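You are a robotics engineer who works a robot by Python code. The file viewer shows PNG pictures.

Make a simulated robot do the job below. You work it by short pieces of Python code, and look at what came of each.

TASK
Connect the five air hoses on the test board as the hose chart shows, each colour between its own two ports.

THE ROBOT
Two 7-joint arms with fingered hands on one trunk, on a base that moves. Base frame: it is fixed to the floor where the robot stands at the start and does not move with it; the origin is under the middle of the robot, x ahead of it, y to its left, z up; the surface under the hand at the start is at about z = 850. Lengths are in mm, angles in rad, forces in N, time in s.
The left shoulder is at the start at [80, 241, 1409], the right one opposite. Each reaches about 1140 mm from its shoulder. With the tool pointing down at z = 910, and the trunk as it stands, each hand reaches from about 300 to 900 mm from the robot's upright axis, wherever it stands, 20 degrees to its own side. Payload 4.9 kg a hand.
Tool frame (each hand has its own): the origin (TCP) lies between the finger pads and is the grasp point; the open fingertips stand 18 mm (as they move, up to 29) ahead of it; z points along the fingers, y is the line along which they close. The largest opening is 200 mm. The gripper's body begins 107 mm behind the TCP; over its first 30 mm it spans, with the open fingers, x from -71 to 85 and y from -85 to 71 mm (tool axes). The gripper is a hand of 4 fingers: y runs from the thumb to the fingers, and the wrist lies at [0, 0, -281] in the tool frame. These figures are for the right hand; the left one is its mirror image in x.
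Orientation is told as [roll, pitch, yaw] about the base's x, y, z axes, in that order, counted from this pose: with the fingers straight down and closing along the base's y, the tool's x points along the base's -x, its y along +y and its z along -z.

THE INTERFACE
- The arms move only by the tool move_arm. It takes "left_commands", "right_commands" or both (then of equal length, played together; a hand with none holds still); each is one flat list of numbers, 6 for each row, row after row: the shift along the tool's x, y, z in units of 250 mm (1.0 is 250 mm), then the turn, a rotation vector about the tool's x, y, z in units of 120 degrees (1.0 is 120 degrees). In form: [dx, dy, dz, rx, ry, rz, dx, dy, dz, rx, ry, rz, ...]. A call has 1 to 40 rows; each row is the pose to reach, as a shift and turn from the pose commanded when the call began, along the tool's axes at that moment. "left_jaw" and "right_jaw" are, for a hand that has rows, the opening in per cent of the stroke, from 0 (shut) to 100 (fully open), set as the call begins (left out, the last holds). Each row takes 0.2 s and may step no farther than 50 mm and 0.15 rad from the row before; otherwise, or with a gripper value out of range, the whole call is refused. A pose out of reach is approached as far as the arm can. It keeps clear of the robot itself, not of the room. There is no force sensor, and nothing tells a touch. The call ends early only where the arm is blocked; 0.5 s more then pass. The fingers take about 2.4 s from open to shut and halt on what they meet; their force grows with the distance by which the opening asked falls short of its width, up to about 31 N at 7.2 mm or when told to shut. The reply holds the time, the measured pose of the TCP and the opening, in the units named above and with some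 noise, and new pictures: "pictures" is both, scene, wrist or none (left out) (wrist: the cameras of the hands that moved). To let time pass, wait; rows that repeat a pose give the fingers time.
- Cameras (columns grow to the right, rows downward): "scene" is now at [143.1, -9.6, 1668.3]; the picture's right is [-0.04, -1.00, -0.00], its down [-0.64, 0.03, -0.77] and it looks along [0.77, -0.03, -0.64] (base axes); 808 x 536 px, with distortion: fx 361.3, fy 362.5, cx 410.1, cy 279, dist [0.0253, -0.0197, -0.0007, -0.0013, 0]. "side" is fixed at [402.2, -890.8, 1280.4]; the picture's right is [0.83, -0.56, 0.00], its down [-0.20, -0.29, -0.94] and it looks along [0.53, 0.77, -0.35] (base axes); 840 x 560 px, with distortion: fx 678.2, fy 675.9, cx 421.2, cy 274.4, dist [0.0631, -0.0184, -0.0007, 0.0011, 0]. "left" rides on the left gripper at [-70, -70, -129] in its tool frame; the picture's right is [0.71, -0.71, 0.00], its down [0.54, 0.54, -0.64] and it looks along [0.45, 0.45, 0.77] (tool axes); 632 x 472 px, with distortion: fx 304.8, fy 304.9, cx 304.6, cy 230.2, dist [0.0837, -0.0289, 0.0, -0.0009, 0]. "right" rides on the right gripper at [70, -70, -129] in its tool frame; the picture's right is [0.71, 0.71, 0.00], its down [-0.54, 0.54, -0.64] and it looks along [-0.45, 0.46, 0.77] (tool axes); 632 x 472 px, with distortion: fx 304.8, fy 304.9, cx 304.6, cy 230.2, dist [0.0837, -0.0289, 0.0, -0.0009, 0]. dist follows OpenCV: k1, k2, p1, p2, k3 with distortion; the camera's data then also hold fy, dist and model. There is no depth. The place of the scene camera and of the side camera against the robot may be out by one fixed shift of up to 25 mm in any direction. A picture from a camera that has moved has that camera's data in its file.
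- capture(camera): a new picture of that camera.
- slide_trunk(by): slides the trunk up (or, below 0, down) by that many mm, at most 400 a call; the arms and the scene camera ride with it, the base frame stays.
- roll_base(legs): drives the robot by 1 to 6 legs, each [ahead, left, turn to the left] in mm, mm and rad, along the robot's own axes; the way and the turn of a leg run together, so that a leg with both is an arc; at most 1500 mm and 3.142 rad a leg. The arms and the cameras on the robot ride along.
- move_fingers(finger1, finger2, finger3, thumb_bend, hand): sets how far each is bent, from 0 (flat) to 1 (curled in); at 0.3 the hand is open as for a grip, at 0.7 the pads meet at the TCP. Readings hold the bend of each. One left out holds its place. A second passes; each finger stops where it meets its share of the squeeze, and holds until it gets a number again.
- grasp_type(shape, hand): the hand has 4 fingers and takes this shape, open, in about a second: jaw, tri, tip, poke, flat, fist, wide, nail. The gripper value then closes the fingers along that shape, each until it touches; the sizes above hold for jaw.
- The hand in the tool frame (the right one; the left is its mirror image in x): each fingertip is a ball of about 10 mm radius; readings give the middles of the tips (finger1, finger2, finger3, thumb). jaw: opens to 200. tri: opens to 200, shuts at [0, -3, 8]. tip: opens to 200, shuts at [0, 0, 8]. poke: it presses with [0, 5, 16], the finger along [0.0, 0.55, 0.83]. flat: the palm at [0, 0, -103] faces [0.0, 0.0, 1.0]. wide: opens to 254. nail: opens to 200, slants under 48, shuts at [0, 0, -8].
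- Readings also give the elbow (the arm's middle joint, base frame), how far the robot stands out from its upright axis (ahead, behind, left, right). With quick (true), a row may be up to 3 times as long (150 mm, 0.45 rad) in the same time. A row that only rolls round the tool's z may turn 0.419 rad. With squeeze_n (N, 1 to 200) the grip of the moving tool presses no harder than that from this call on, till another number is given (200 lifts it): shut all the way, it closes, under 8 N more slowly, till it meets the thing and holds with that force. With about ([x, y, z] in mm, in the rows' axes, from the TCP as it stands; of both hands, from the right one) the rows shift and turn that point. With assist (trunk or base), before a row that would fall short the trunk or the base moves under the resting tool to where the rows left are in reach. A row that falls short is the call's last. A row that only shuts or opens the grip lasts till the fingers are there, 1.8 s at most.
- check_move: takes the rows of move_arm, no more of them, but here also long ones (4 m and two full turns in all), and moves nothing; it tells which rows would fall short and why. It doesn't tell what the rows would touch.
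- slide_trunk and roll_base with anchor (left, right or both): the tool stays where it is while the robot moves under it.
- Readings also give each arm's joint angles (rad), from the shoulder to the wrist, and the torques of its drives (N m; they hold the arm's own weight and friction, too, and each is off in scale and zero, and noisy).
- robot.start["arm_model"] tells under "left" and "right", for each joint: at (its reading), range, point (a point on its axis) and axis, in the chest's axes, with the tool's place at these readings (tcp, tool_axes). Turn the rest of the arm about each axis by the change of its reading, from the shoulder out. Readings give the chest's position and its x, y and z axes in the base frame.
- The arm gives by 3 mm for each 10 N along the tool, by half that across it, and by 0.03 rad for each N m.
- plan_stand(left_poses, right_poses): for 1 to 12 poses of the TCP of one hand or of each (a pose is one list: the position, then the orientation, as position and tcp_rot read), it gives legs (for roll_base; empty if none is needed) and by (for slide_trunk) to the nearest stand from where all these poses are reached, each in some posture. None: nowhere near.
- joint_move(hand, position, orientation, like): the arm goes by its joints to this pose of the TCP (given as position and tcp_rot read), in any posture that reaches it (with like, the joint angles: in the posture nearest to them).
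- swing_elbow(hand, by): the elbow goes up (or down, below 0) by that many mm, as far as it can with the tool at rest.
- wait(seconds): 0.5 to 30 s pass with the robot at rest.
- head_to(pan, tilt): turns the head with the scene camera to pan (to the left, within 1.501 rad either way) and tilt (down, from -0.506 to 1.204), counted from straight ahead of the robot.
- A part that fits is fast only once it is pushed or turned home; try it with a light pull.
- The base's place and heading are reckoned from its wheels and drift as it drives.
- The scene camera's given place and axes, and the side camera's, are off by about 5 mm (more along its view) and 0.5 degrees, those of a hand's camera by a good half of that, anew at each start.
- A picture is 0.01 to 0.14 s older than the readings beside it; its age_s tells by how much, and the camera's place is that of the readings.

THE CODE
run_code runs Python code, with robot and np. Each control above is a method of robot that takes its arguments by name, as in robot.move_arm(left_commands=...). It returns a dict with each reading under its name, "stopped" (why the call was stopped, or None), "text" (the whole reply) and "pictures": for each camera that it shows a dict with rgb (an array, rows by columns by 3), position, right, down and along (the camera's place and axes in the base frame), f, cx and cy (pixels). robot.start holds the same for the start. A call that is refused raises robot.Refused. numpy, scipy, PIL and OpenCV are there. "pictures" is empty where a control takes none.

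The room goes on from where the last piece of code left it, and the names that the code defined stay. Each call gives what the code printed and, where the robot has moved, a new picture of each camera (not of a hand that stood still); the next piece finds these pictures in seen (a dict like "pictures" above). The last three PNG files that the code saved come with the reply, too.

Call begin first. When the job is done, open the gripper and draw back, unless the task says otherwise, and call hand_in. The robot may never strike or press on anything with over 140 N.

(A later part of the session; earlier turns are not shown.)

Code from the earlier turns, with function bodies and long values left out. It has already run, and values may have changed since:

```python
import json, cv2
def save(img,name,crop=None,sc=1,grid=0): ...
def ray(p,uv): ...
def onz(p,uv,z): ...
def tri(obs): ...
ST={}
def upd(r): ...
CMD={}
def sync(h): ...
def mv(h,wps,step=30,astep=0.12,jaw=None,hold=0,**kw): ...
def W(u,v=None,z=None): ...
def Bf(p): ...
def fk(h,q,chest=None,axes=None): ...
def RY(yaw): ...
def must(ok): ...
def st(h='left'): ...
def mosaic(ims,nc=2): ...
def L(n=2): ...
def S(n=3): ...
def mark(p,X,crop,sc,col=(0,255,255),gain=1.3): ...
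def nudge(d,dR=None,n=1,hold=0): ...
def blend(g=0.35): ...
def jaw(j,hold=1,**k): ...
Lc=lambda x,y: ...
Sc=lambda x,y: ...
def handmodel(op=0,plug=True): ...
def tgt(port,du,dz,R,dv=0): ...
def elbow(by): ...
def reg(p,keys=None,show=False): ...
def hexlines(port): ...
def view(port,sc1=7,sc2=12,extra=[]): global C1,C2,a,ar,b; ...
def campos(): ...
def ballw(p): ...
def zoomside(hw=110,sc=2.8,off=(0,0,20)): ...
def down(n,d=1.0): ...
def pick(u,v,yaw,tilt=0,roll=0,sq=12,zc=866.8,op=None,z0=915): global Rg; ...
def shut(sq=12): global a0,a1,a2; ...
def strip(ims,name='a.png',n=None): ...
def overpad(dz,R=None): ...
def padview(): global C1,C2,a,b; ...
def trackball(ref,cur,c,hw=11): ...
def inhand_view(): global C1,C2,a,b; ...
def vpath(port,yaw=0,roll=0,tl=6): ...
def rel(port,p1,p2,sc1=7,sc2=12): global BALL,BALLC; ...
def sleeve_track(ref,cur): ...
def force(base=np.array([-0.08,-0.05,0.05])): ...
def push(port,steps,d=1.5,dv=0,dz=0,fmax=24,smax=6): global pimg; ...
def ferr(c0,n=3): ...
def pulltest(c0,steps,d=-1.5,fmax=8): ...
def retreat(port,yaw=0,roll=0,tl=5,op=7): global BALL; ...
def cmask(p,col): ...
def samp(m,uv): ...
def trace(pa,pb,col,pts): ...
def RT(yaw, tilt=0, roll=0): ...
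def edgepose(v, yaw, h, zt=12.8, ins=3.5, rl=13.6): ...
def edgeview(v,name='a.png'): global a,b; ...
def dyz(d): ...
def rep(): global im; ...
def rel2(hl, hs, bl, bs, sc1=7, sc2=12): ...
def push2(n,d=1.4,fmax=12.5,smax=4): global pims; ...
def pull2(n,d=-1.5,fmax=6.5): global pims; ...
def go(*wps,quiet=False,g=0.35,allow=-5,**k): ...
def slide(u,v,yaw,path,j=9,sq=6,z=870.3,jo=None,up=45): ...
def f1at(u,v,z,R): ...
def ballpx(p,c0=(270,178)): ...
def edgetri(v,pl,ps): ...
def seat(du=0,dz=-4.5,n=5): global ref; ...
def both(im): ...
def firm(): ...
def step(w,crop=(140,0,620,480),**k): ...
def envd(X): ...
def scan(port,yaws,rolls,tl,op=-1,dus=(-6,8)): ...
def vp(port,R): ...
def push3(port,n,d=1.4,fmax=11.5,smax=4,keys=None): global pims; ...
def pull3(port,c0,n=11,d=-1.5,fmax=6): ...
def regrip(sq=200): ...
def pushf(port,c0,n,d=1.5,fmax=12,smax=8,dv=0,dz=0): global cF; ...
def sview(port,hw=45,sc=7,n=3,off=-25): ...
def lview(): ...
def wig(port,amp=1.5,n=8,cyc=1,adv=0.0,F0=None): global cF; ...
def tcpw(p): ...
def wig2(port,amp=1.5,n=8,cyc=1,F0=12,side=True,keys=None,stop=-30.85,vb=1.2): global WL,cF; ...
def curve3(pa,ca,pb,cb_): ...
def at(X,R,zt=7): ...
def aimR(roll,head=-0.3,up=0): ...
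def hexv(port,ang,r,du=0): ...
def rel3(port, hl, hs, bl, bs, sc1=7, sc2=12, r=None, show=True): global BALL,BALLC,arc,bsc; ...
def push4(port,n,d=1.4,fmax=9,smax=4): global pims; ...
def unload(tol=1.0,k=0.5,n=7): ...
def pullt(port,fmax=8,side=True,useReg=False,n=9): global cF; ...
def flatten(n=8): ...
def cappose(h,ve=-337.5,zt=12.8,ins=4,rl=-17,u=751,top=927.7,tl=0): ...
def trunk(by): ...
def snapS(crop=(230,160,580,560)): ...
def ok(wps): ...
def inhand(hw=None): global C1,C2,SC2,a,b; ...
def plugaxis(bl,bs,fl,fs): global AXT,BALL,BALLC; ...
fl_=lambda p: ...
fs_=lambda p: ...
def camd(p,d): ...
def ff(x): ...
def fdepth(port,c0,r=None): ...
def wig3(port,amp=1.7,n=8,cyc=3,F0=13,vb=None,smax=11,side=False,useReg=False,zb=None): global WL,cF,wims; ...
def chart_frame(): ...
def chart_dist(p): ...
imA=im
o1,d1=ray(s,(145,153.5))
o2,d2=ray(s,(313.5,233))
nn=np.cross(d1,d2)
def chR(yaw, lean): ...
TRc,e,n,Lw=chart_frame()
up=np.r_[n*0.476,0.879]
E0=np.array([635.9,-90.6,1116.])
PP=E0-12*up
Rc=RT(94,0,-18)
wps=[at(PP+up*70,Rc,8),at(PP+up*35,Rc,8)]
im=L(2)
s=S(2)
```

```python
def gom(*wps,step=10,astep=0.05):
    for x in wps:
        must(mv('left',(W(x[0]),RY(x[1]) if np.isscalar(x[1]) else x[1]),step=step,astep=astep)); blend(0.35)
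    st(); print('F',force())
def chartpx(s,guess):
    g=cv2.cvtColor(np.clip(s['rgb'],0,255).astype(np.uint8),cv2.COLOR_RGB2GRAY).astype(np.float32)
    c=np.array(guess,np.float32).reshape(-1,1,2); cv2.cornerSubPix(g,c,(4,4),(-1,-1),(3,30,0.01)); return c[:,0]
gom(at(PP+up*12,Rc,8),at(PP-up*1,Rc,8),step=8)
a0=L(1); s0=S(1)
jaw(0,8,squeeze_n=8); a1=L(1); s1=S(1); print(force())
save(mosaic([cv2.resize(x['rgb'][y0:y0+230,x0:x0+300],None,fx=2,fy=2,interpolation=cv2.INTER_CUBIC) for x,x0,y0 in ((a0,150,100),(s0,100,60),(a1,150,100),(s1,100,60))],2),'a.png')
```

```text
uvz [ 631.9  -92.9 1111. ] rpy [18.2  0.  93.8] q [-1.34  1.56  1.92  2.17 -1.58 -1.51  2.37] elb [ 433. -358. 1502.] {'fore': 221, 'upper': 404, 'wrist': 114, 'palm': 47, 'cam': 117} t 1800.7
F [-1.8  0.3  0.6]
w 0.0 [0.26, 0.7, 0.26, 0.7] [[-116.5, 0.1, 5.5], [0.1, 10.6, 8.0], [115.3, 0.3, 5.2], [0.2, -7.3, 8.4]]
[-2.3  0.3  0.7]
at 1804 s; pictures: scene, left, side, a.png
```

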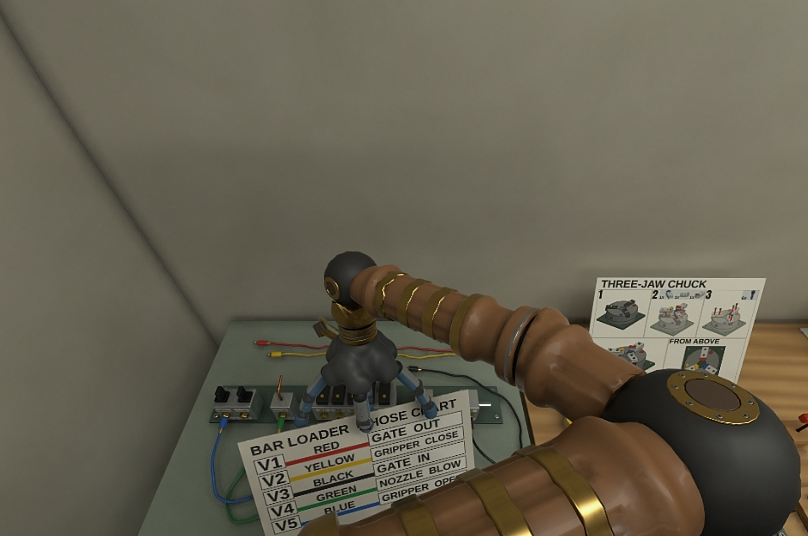

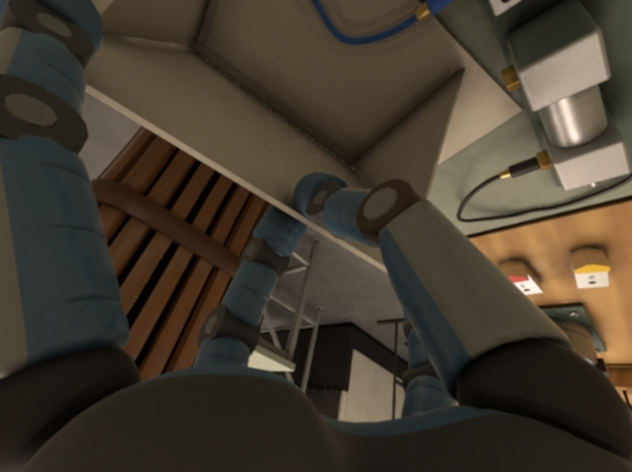

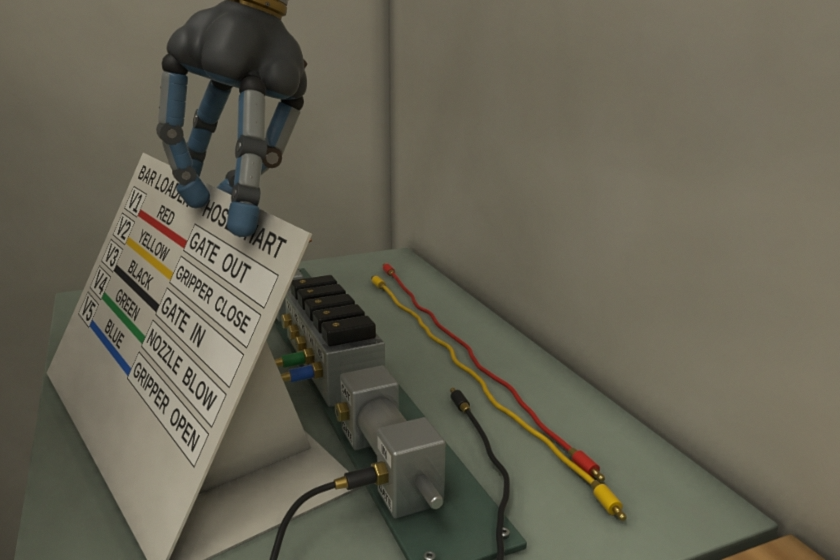

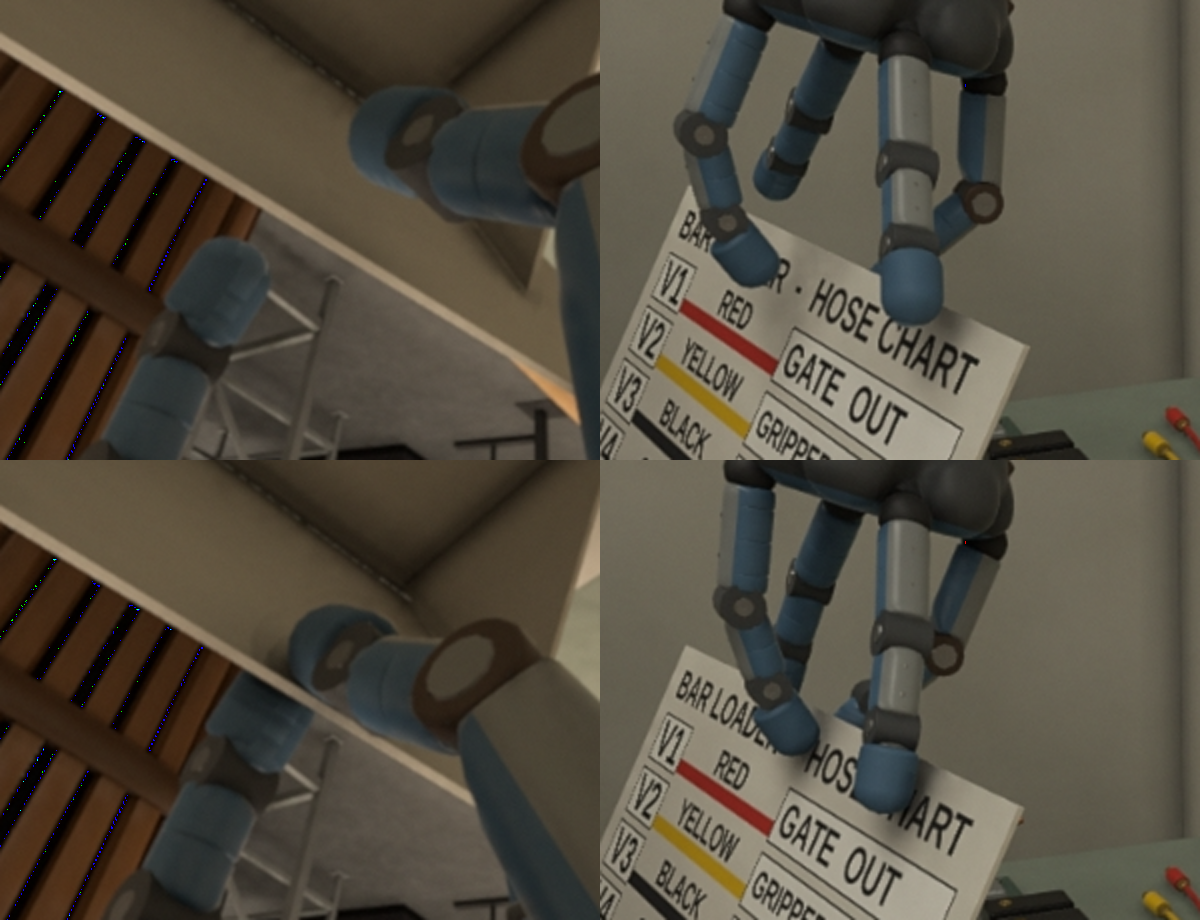

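```python
def chartnow(guess):
    global s,cpx
    s=S(2); cpx=chartpx(s,guess); X=[Bf(onz(s,c,1116)) for c in cpx]; print('px',cpx.round(1).tolist(),'TL',X[0].round(),'TR',X[1].round()); return X
X=chartnow([(142,153),(311,232)])
P0=PP-up*1+[0,0,0]
def cstep(f,D=np.array([-26,-97,0.]),dy=-13,dz=0): gom(at(P0+f*D+[0,0,dz],RT(94+dy*f,0,-18),8),step=4,astep=0.02)
cstep(0.33)
s=S(2); save(s,'a.png',sc=1.5,grid=50)
```

```text
px [[142.60000610351562, 152.10000610351562], [311.29998779296875, 233.5]] TL [ 581.  132. 1116.] TR [ 682. -283. 1116.]
STOPPED: stopped in row 3 (left hand): the arm was blocked (arm near the other arm); the commanded pose is now the measured one
!! short 30.0 0.066 vel left (down, up): [-553.0, 287.0]
robot x, y, heading: [174.5, -206.6, -0.17]
stands out: [575.0, 300.0, 330.0, 765.0]
chest position: [178.6, -212.4, 1535.4]
chest axes: [[0.986, -0.167, -0.0024], [0.167, 0.9859, 0.0035], [0.0018, -0.0039, 1.0]]
head pan, tilt: [-0.002, 0.799]
stopped in row 3 (left hand): the arm was blocked (arm near the other arm); the commanded pose is now the measured one
Traceback (most recent call last):
  File "code266", line 8, in <module>
    cstep(0.33)
    ~~~~~^^^^^^
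  File "code266", line 7, in cstep
    def cstep(f,D=np.array([-26,-97,0.]),dy=-13,dz=0): gom(at(P0+f*D+[0,0,dz],RT(94+dy*f,0,-18),8),step=4,astep=0.02)
                                                       ~~~^^^^^^^^^^^^^^^^^^^^^^^^^^^^^^^^^^^^^^^^^^^^^^^^^^^^^^^^^^^
  File "code265", line 4, in gom
    must(mv('left',(W(x[0]),RY(x[1]) if np.isscalar(x[1]) else x[1]),step=step,astep=astep)); blend(0.35)
    ~~~~^^^^^^^^^^^^^^^^^^^^^^^^^^^^^^^^^^^^^^^^^^^^^^^^^^^^^^^^^^^^^^^^^^^^^^^^^^^^^^^^^^^^
  File "code14", line 4, in must
    if not ok: raise Halt('move fell short')
               ^^^^^^^^^^^^^^^^^^^^^^^^^^^^^
Halt: move fell short
at 1806 s; pictures: scene, side
```

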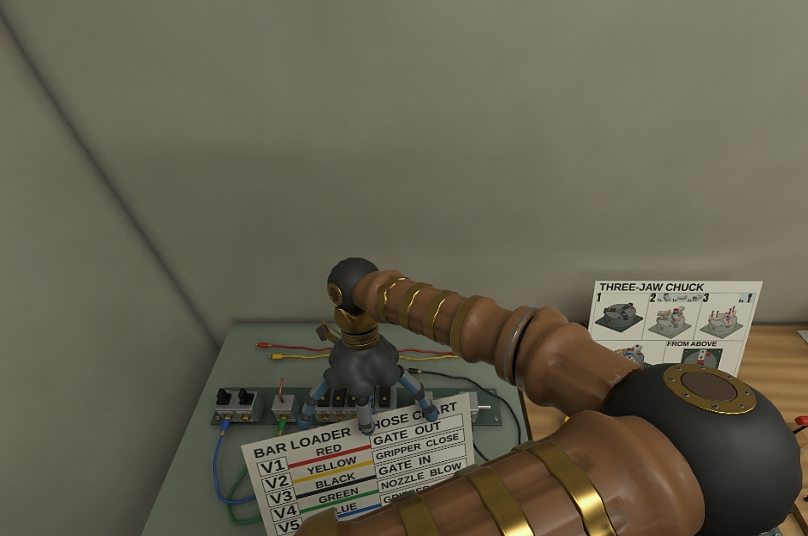

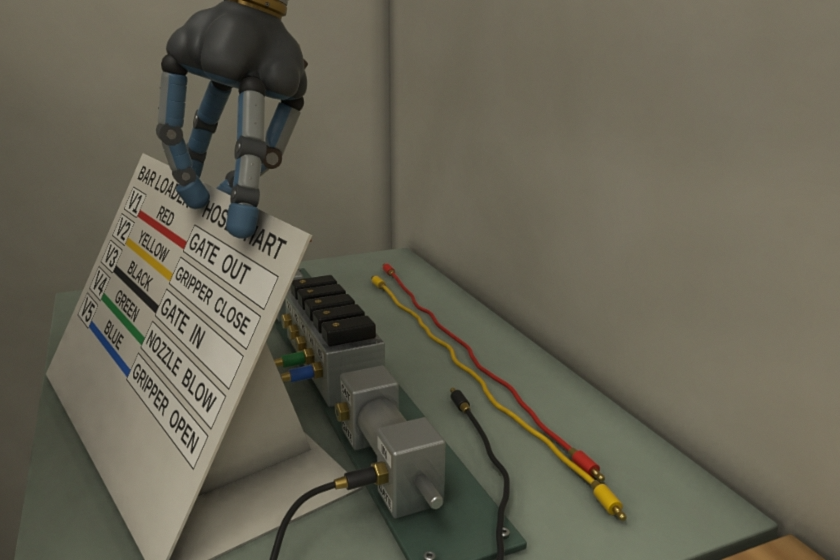

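```python
st(); st('right')
for h in ('left','right'):
    p,R,P=fk(h,ST[h+'_joint angles']); print(h,[Bf(x).round().tolist() for x in P])
print(Bf(np.array(ST['chest position'])))
```

```text
uvz [ 631.8  -95.2 1110.9] rpy [18.  -0.3 93.5] q [-1.33  1.57  1.96  2.15 -1.57 -1.47  2.38] elb [ 432. -357. 1517.] {'fore': 220, 'upper': 413, 'wrist': 112, 'palm': 46, 'cam': 117} t 1805.7
uvz [ 553.8 -726.1 1485.6] rpy [ 0.2  0.2 62.1] q [ 1.86  1.65 -1.    2.2   1.99 -1.98 -2.2 ] elb [ 200. -850. 1592.] {'fore': 744, 'upper': 526, 'wrist': 661, 'palm': 604, 'cam': 620} t 1805.7
left [[286.0, 67.0, 1646.0], [286.0, 67.0, 1536.0], [319.0, -63.0, 1535.0], [434.0, -357.0, 1518.0], [544.0, -289.0, 1468.0], [715.0, -85.0, 1379.0], [694.0, -86.0, 1313.0]]
right [[289.0, -415.0, 1646.0], [289.0, -415.0, 1535.0], [252.0, -543.0, 1546.0], [199.0, -851.0, 1591.0], [318.0, -834.0, 1659.0], [550.0, -719.0, 1769.0], [550.0, -719.0, 1699.0]]
[ 212.458 -178.531 1535.4  ]
at 1806 s; pictures: none, as the robot has not moved
```

```python
elbow(-120)
p,R,P=fk('left',ST['left_joint angles']); print([Bf(x).round().tolist() for x in P]); print(ST['chest position'])
ok([at(P0+f*np.array([-26,-97,0.]),RT(94-13*f,0,-18),8) for f in (0.33,0.66,1)])
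```

```text
uvz [ 630.1  -95.2 1111.9] rpy [18.  -0.3 93.5] q [-1.41  1.31  1.8   2.16 -1.44 -1.76  2.4 ] elb [ 394. -350. 1412.] {'fore': 216, 'upper': 353, 'wrist': 112, 'palm': 45, 'cam': 115} t 1806.9
[[285.0, 66.0, 1645.0], [285.0, 66.0, 1535.0], [306.0, -62.0, 1500.0], [395.0, -352.0, 1411.0], [515.0, -286.0, 1392.0], [713.0, -87.0, 1380.0], [691.0, -88.0, 1313.0]]
[176.9, -213.4, 1534.5]
[[624.0, -124.0, 1112.0], [615.0, -156.0, 1112.0], [606.0, -189.0, 1112.0]] every row is in reach
at 1807 s; pictures: scene, side
```

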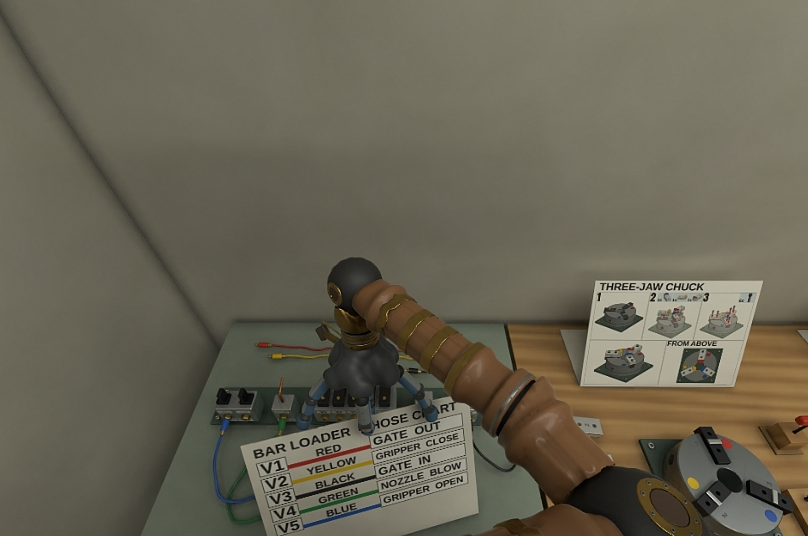

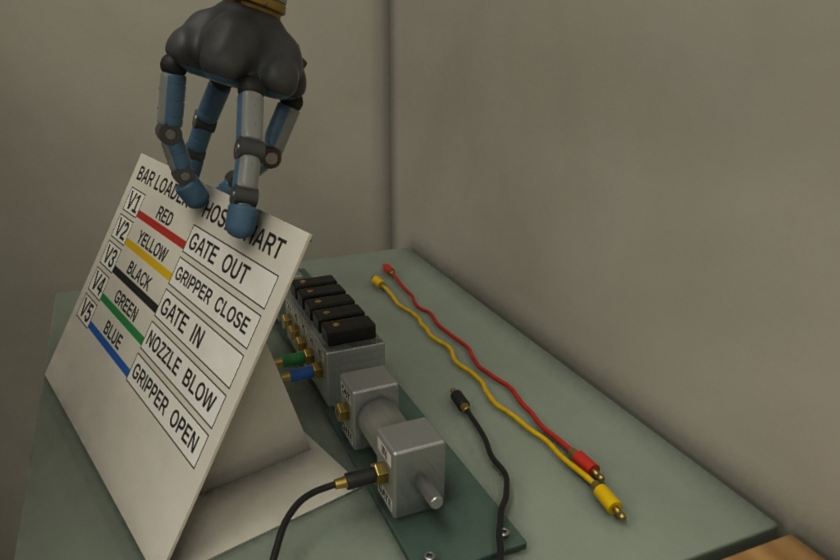

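```python
for by in (60,70):
    r=upd(robot.slide_trunk(by=by,anchor='left')); print(r['stopped']); st()
    p,R,P=fk('left',ST['left_joint angles']); pr,Rr,Pr=fk('right',ST['right_joint angles']); print(round(np.linalg.norm(P[3]-Pr[1])),ST['chest position'],force())
sync('left')
X=chartnow([(142,153),(311,233)])
```

```text
None
uvz [ 630.4  -95.6 1111.7] rpy [18.  -0.2 93.6] q [-1.41  1.25  1.9   2.09 -1.34 -1.7   2.44] elb [ 391. -341. 1440.] {'fore': 219, 'upper': 375, 'wrist': 113, 'palm': 46, 'cam': 116} t 1808.5
199 [176.5, -212.6, 1593.8] [-1.9 -0.2  0.6]
None
uvz [ 632.2  -94.3 1110.2] rpy [18.  -0.2 93.6] q [-1.4   1.18  2.    1.99 -1.23 -1.62  2.48] elb [ 393. -328. 1479.] {'fore': 218, 'upper': 401, 'wrist': 111, 'palm': 44, 'cam': 114} t 1810.1
229 [175.9, -213.0, 1663.0] [-1.1  0.8  0.3]
px [[141.8000030517578, 152.60000610351562], [311.6000061035156, 234.39999389648438]] TL [ 580.  129. 1116.] TR [ 682. -286. 1116.]
at 1810 s; pictures: scene, right, side
```

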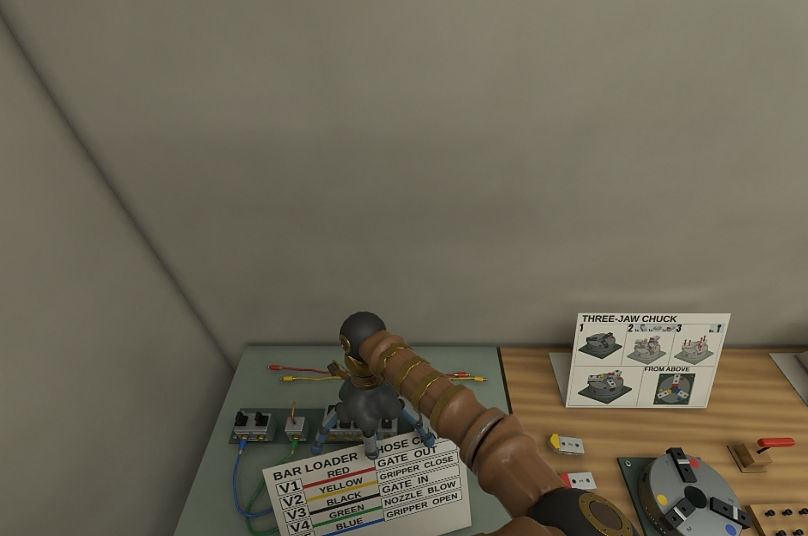

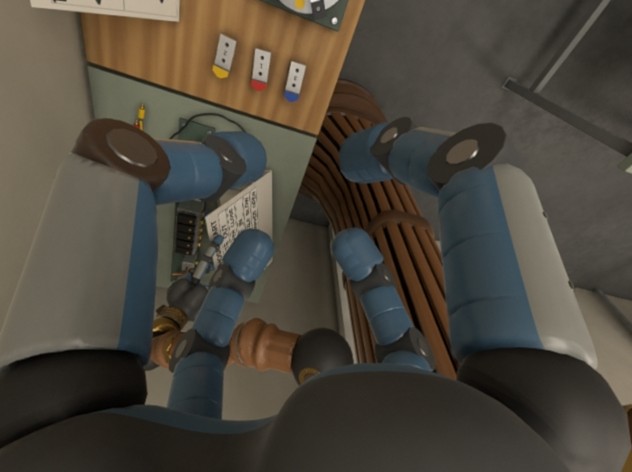

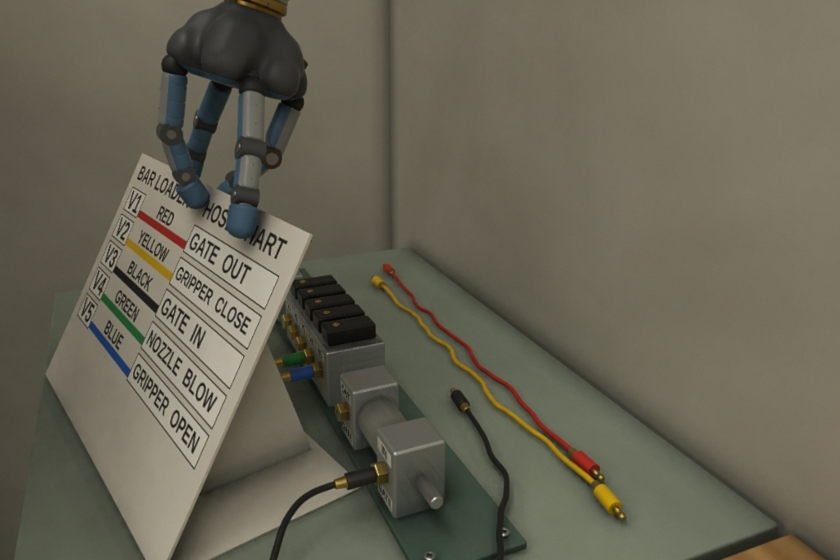

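```python
def edist():
    p,R,P=fk('left',ST['left_joint angles']); pr,Rr,Pr=fk('right',ST['right_joint angles']); return round(np.linalg.norm(P[3]-Pr[1]))
cstep(0.33); print(edist())
s=S(2); save(s,'a.png',sc=1.5,grid=50)
```

```text
uvz [ 621.8 -122.8 1113. ] rpy [18.  -0.1 89.6] q [-1.46  1.2   2.    1.99 -1.24 -1.61  2.49] elb [ 371. -334. 1487.] {'fore': 217, 'upper': 423, 'wrist': 110, 'palm': 44, 'cam': 107} t 1812.2
F [-2.3  0.4  0.7]
210
at 1812 s; pictures: scene, left, side, a.png
```

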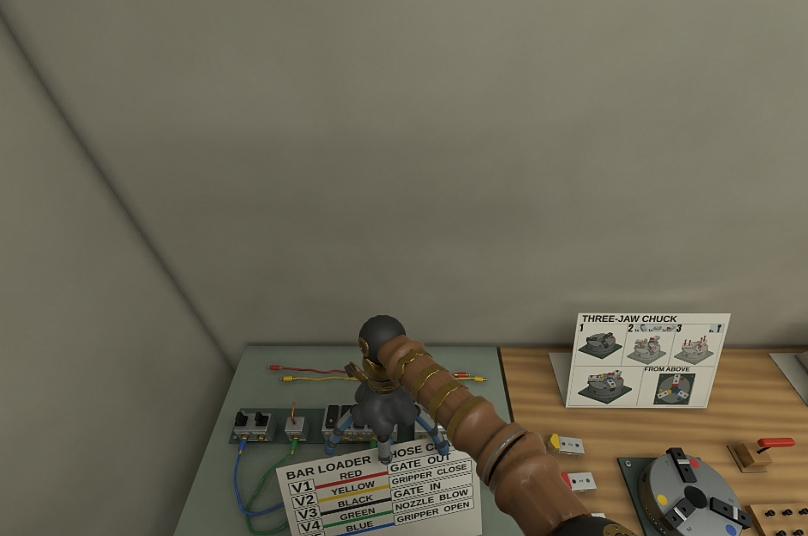

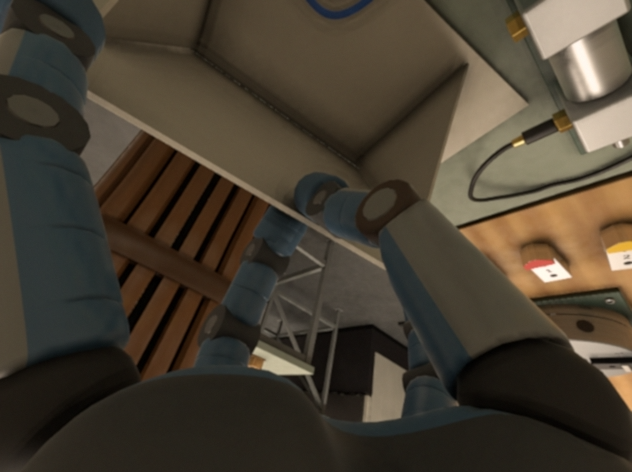

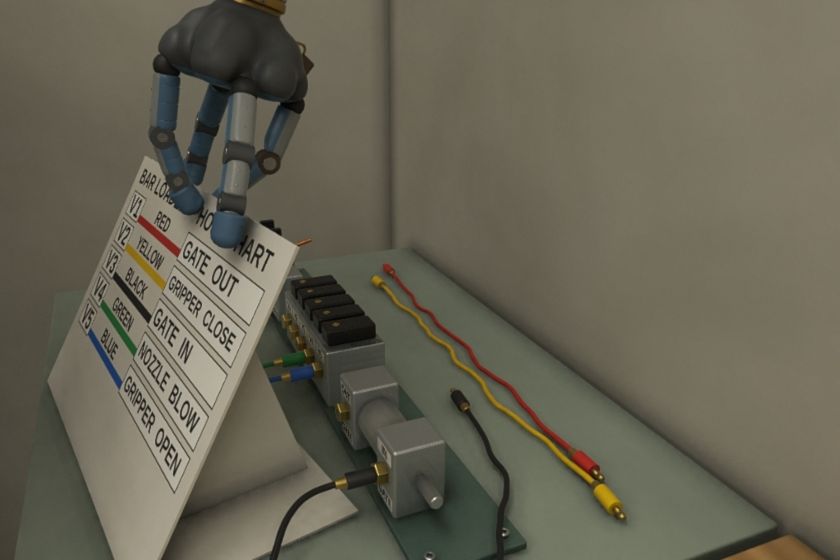

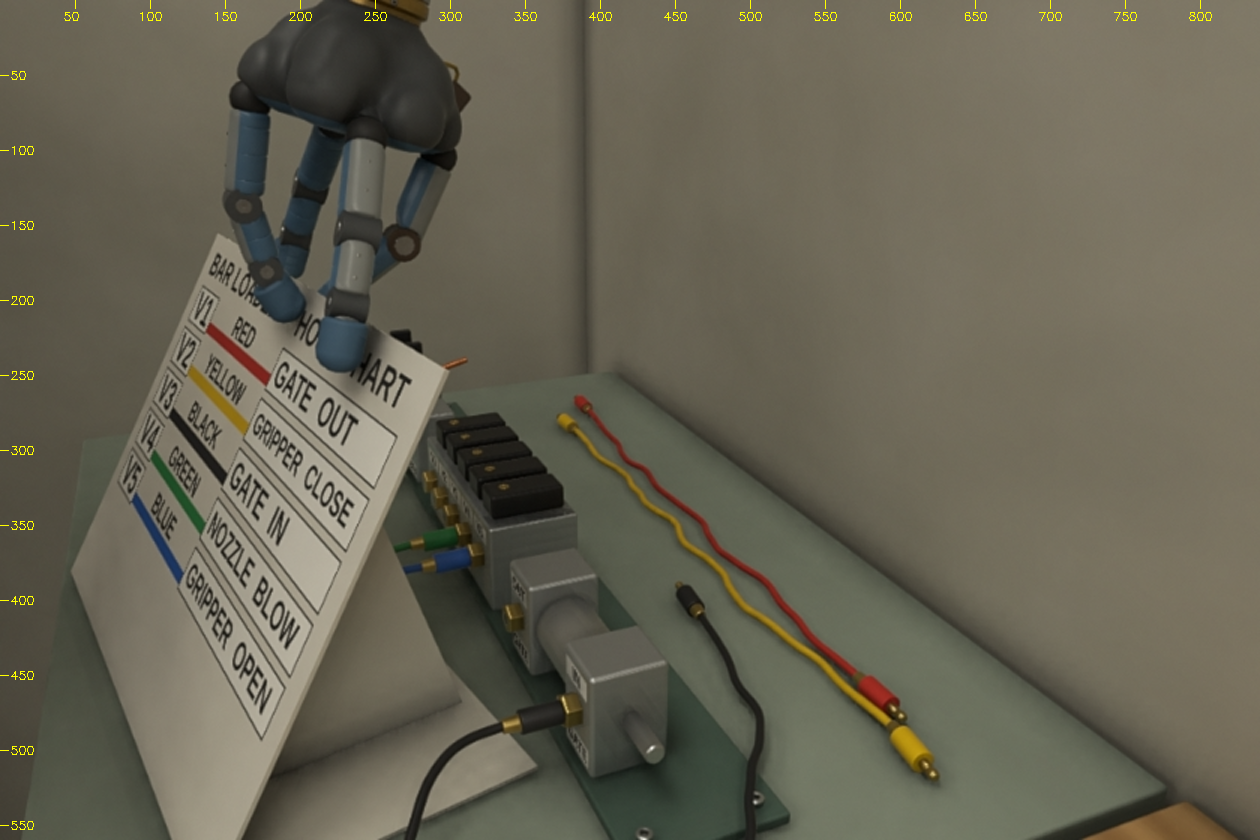

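```python
X=chartnow([(146,156),(299,246)])
cstep(0.66); print(edist())
s=S(2); save(s,'a.png',sc=1.5,grid=50)
```

```text
px [[144.8000030517578, 155.0], [297.1000061035156, 245.5]] TL [ 583.  111. 1116.] TR [ 664. -309. 1116.]
uvz [ 615.9 -157.  1112.1] rpy [17.9 -0.1 85.5] q [-1.53  1.22  1.99  1.96 -1.25 -1.6   2.51] elb [ 342. -345. 1492.] {'fore': 214, 'upper': 446, 'wrist': 109, 'palm': 44, 'cam': 99} t 1814.3
F [-2.2  0.2  0.7]
194
at 1814 s; pictures: scene, left, side, a.png
```

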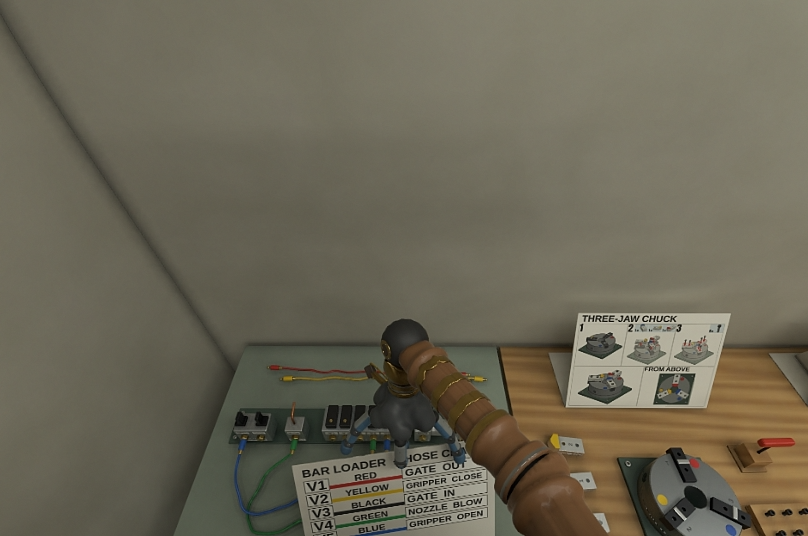

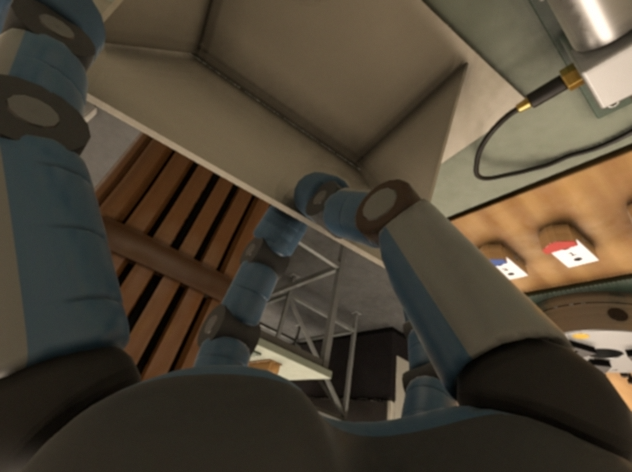

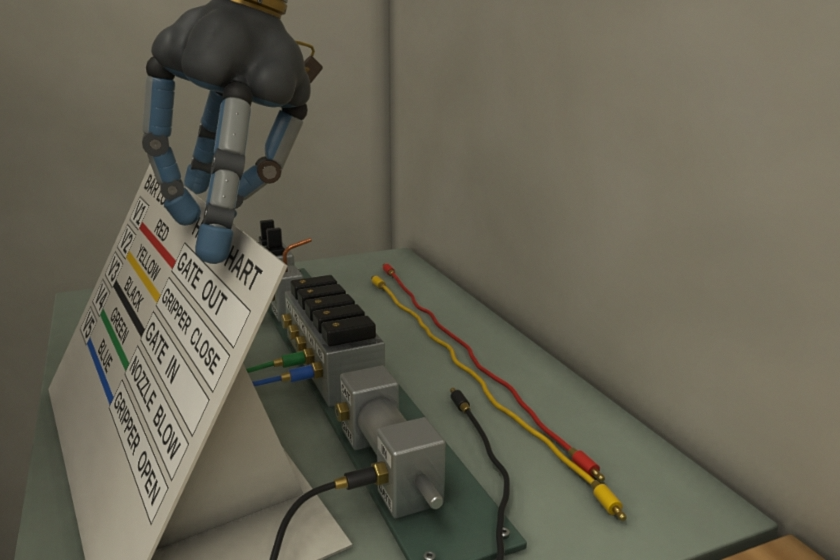

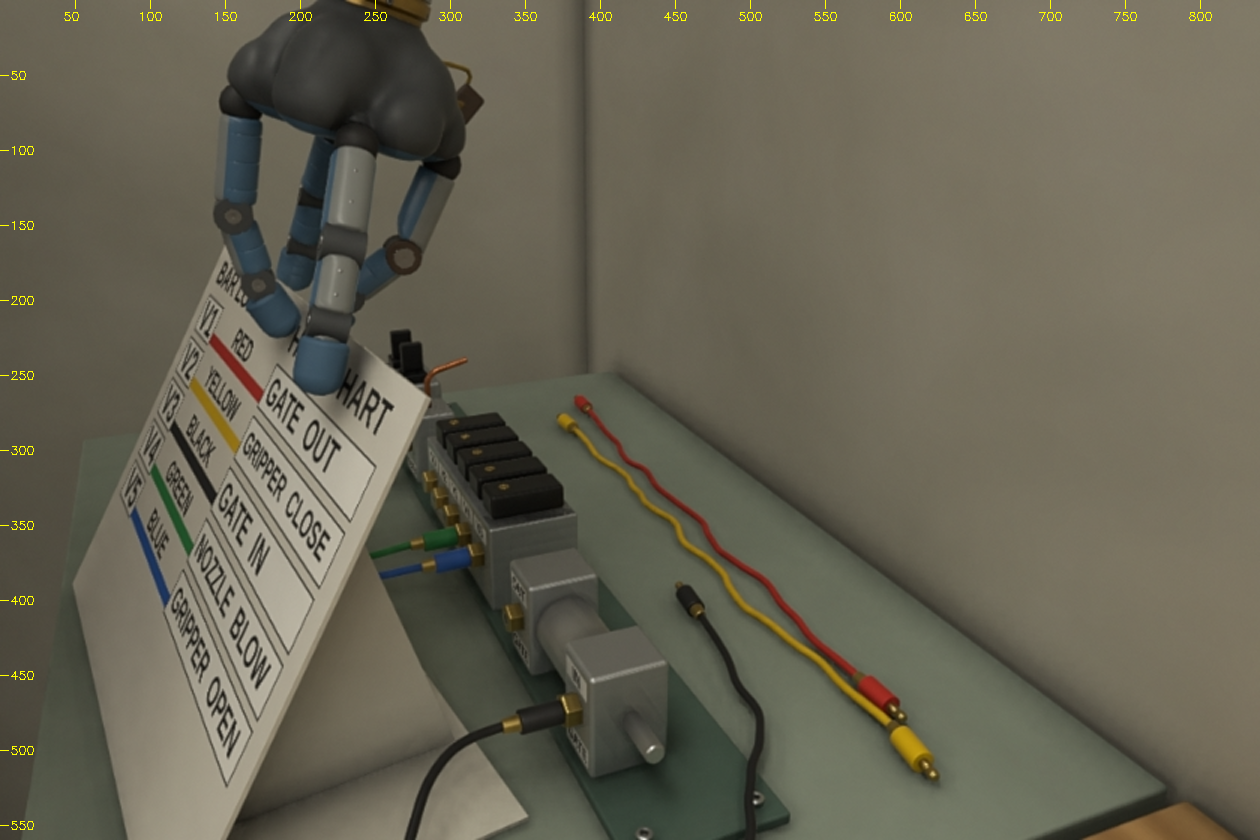

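```python
print(Bf(onz(s,(286.5,266),1116)).round())
cstep(1.0); print(edist())
s=S(2); save(s,'a.png',crop=(0,100,420,560),sc=2.2,grid=20)
```

```text
[ 646. -350. 1116.]
uvz [ 604.7 -188.8 1112.4] rpy [18.   0.3 80.7] q [-1.59  1.23  1.99  1.93 -1.27 -1.59  2.52] elb [ 318. -348. 1498.] {'fore': 213, 'upper': 467, 'wrist': 110, 'palm': 47, 'cam': 90} t 1816.4
F [-2.2  0.8  0.7]
181
at 1816 s; pictures: scene, left, side, a.png
```

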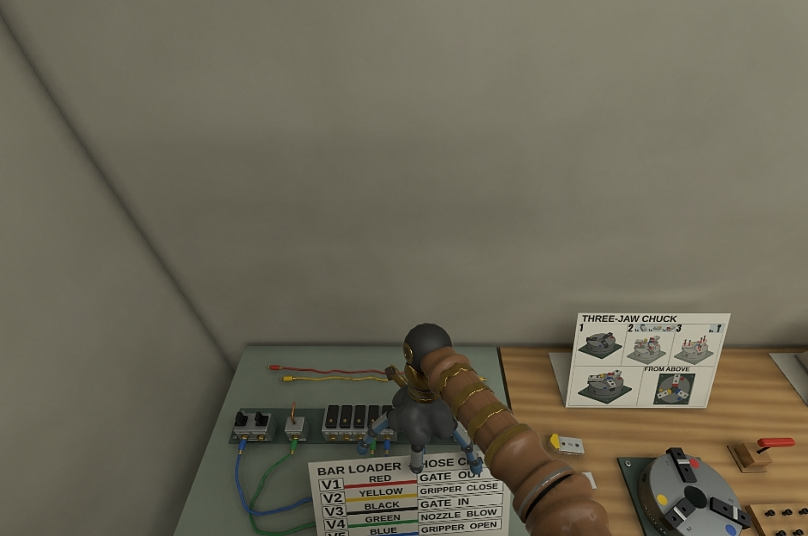

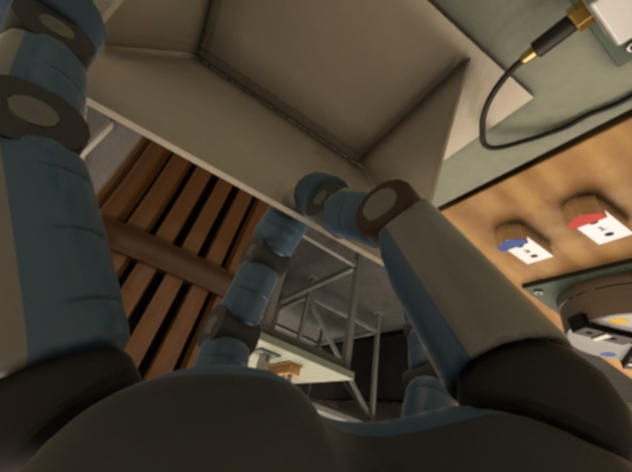

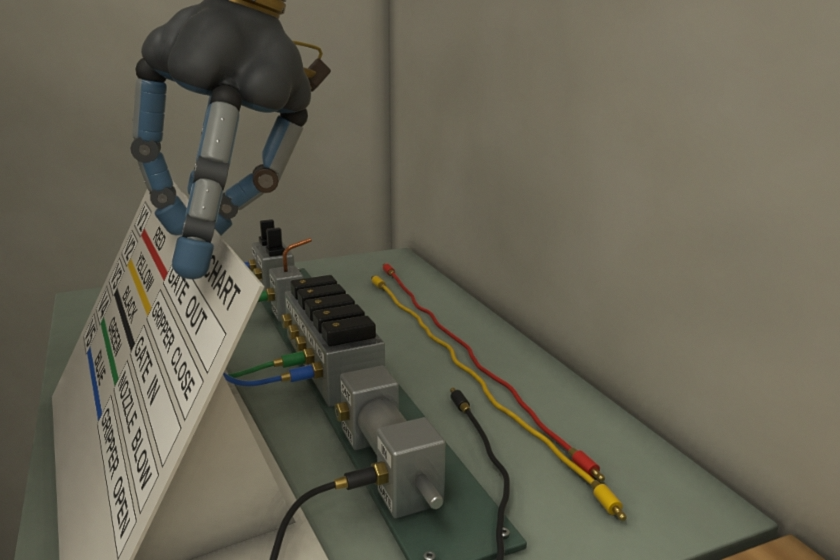

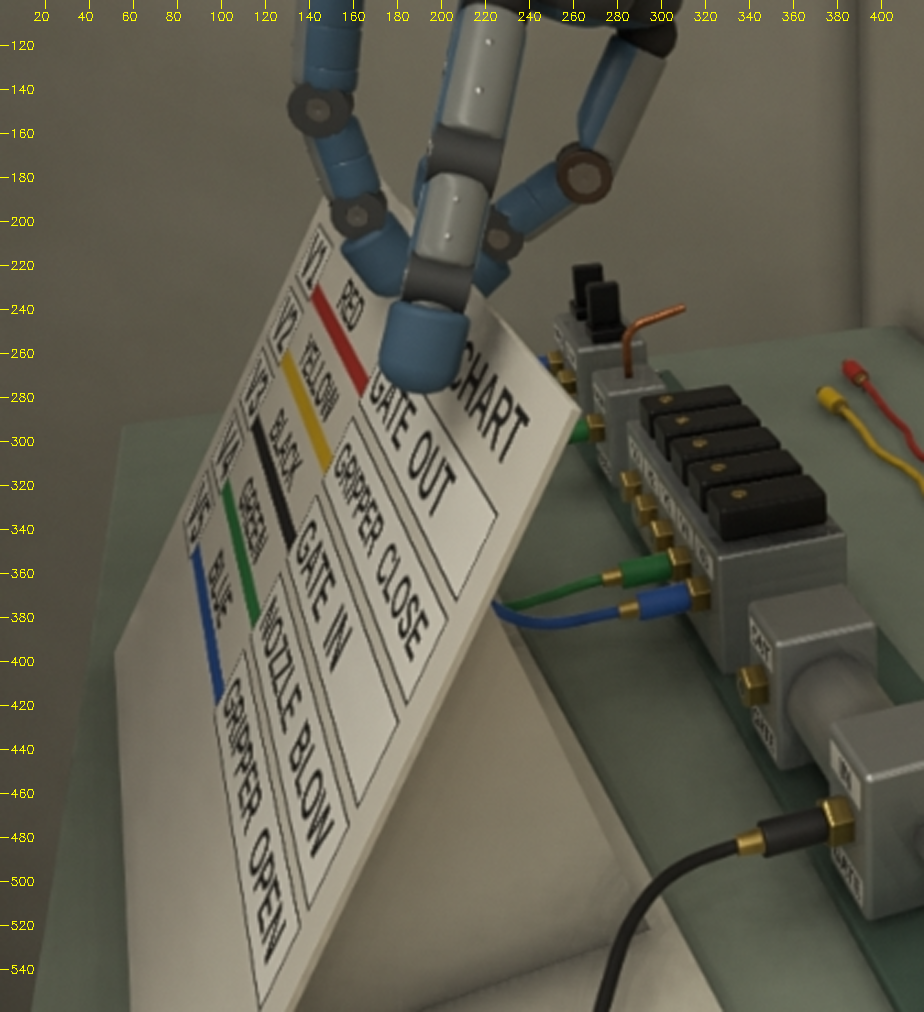

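```python
print(Bf(onz(s,(263,287),1116)).round(), Bf(onz(s,(252,293),1116)).round(), Bf(onz(s,(172,165),1116)).round())
s00=robot.start['pictures']['side']
gom(at(P0+np.array([-27,-102,0.]),RT(78,0,-18),8),step=3,astep=0.015); print(edist())
s=S(2)
a_=cv2.resize(s00['rgb'][140:560,20:340].astype(np.uint8),None,fx=2,fy=2,interpolation=cv2.INTER_CUBIC); b_=cv2.resize(np.clip(s['rgb'][140:560,20:340],0,255).astype(np.uint8),None,fx=2,fy=2,interpolation=cv2.INTER_CUBIC)
save(np.hstack([a_,b_]),'a.png'); save((a_*0.5+b_*0.5),'b.png')
```

```text
[ 623. -382. 1116.] [ 614. -389. 1116.] [ 607.   37. 1116.]
uvz [ 604.7 -195.5 1112.2] rpy [17.9 -0.1 78.2] q [-1.6   1.22  1.98  1.92 -1.28 -1.58  2.5 ] elb [ 316. -345. 1495.] {'fore': 212, 'upper': 469, 'wrist': 110, 'palm': 47, 'cam': 90} t 1817.6
F [-2.   0.2  0.6]
182
at 1818 s; pictures: scene, left, side, a.png, b.png
```

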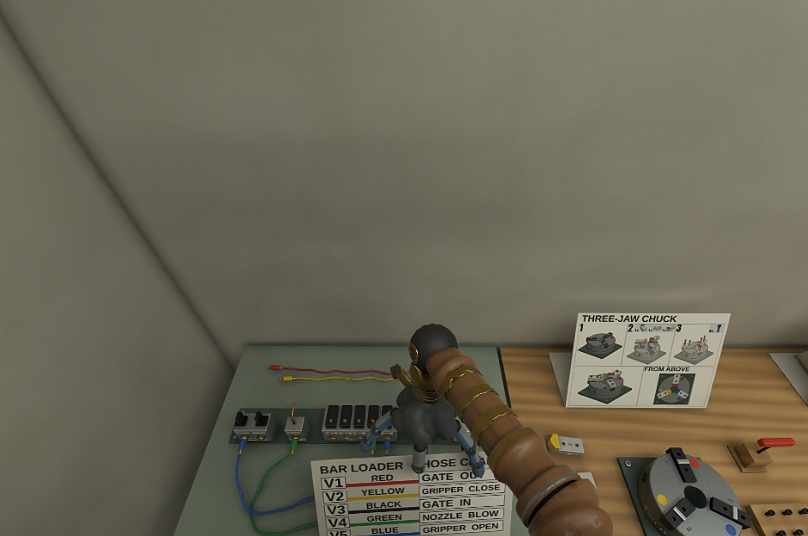

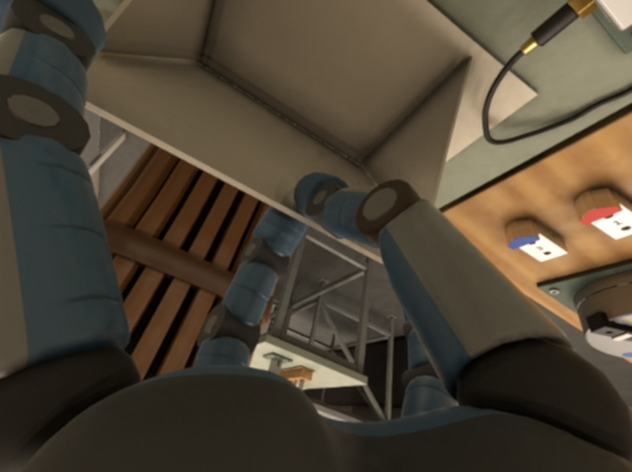

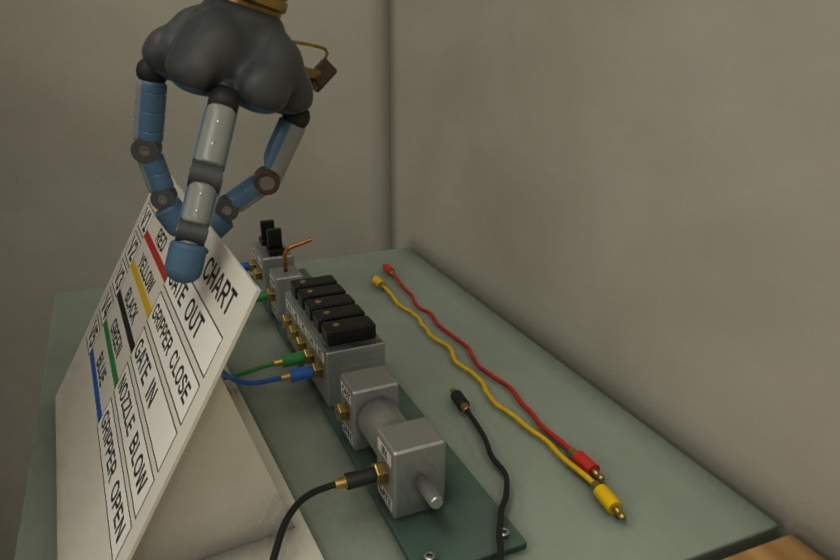

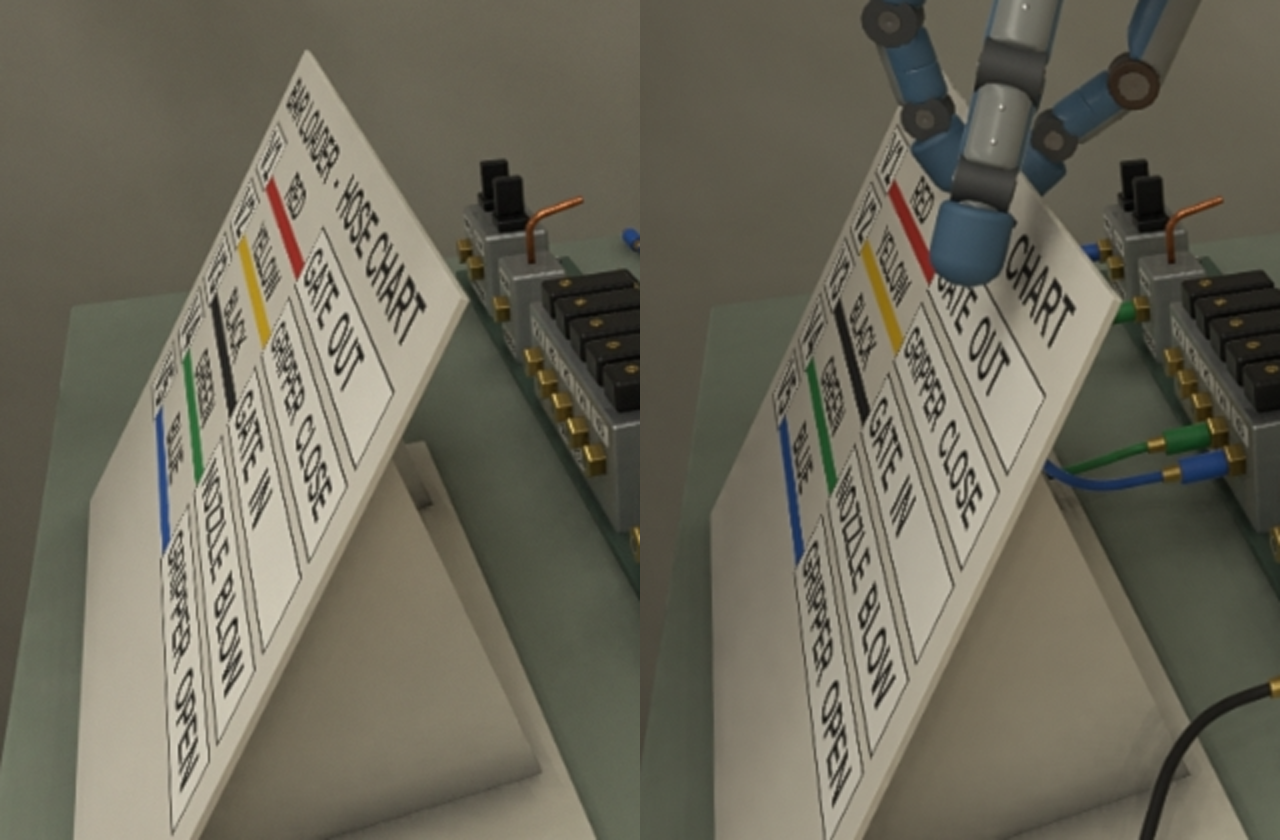

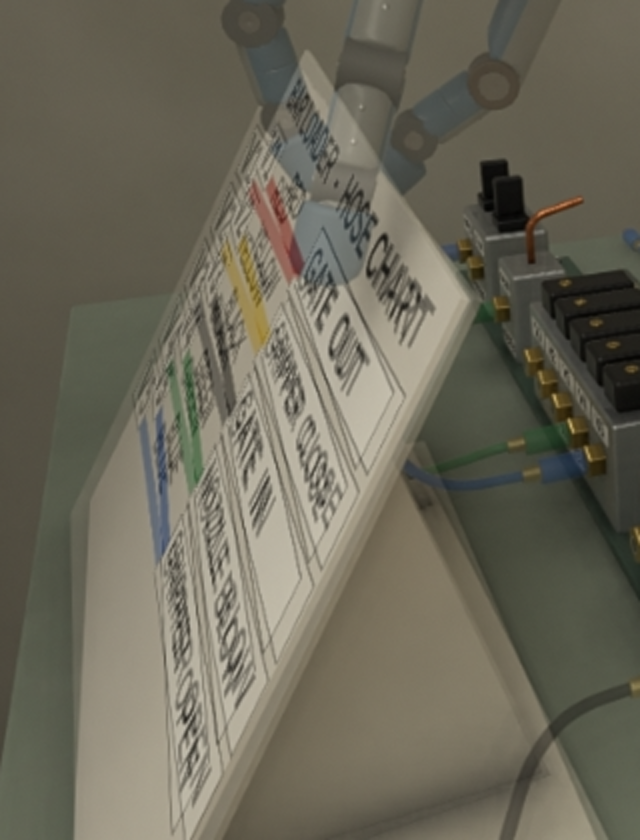

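```python
jaw(20,5); blend(0.7)
upn=np.array([0.476,0.03,0.879]); p=Bf(CMD['left'][0]); Rn=CMD['left'][1]
gom((p+upn*20,Rn),(p+upn*70,Rn),step=10)
X=chartnow([(160,167),(259,291)])
im=L(2); save(im,'a.png',sc=1.5)
```

```text
w 41.4 [0.0, 0.62, 0.0, 0.62] [[-145.0, -0.2, -11.7], [0.1, 30.1, 7.9], [146.0, 0.0, -12.7], [0.0, -30.6, 8.0]]
uvz [ 639.6 -195.4 1174. ] rpy [17.9  0.  78.2] q [-1.54  1.28  1.86  1.93 -1.38 -1.66  2.47] elb [ 341. -356. 1521.] {'fore': 277, 'upper': 471, 'wrist': 172, 'palm': 106, 'cam': 160} t 1822.7
F [-2.3  0.5  0.7]
px [[163.5, 165.8000030517578], [259.0, 291.0]] TL [ 598.   36. 1116.] TR [ 619. -388. 1116.]
at 1823 s; pictures: scene, left, side, a.png
```

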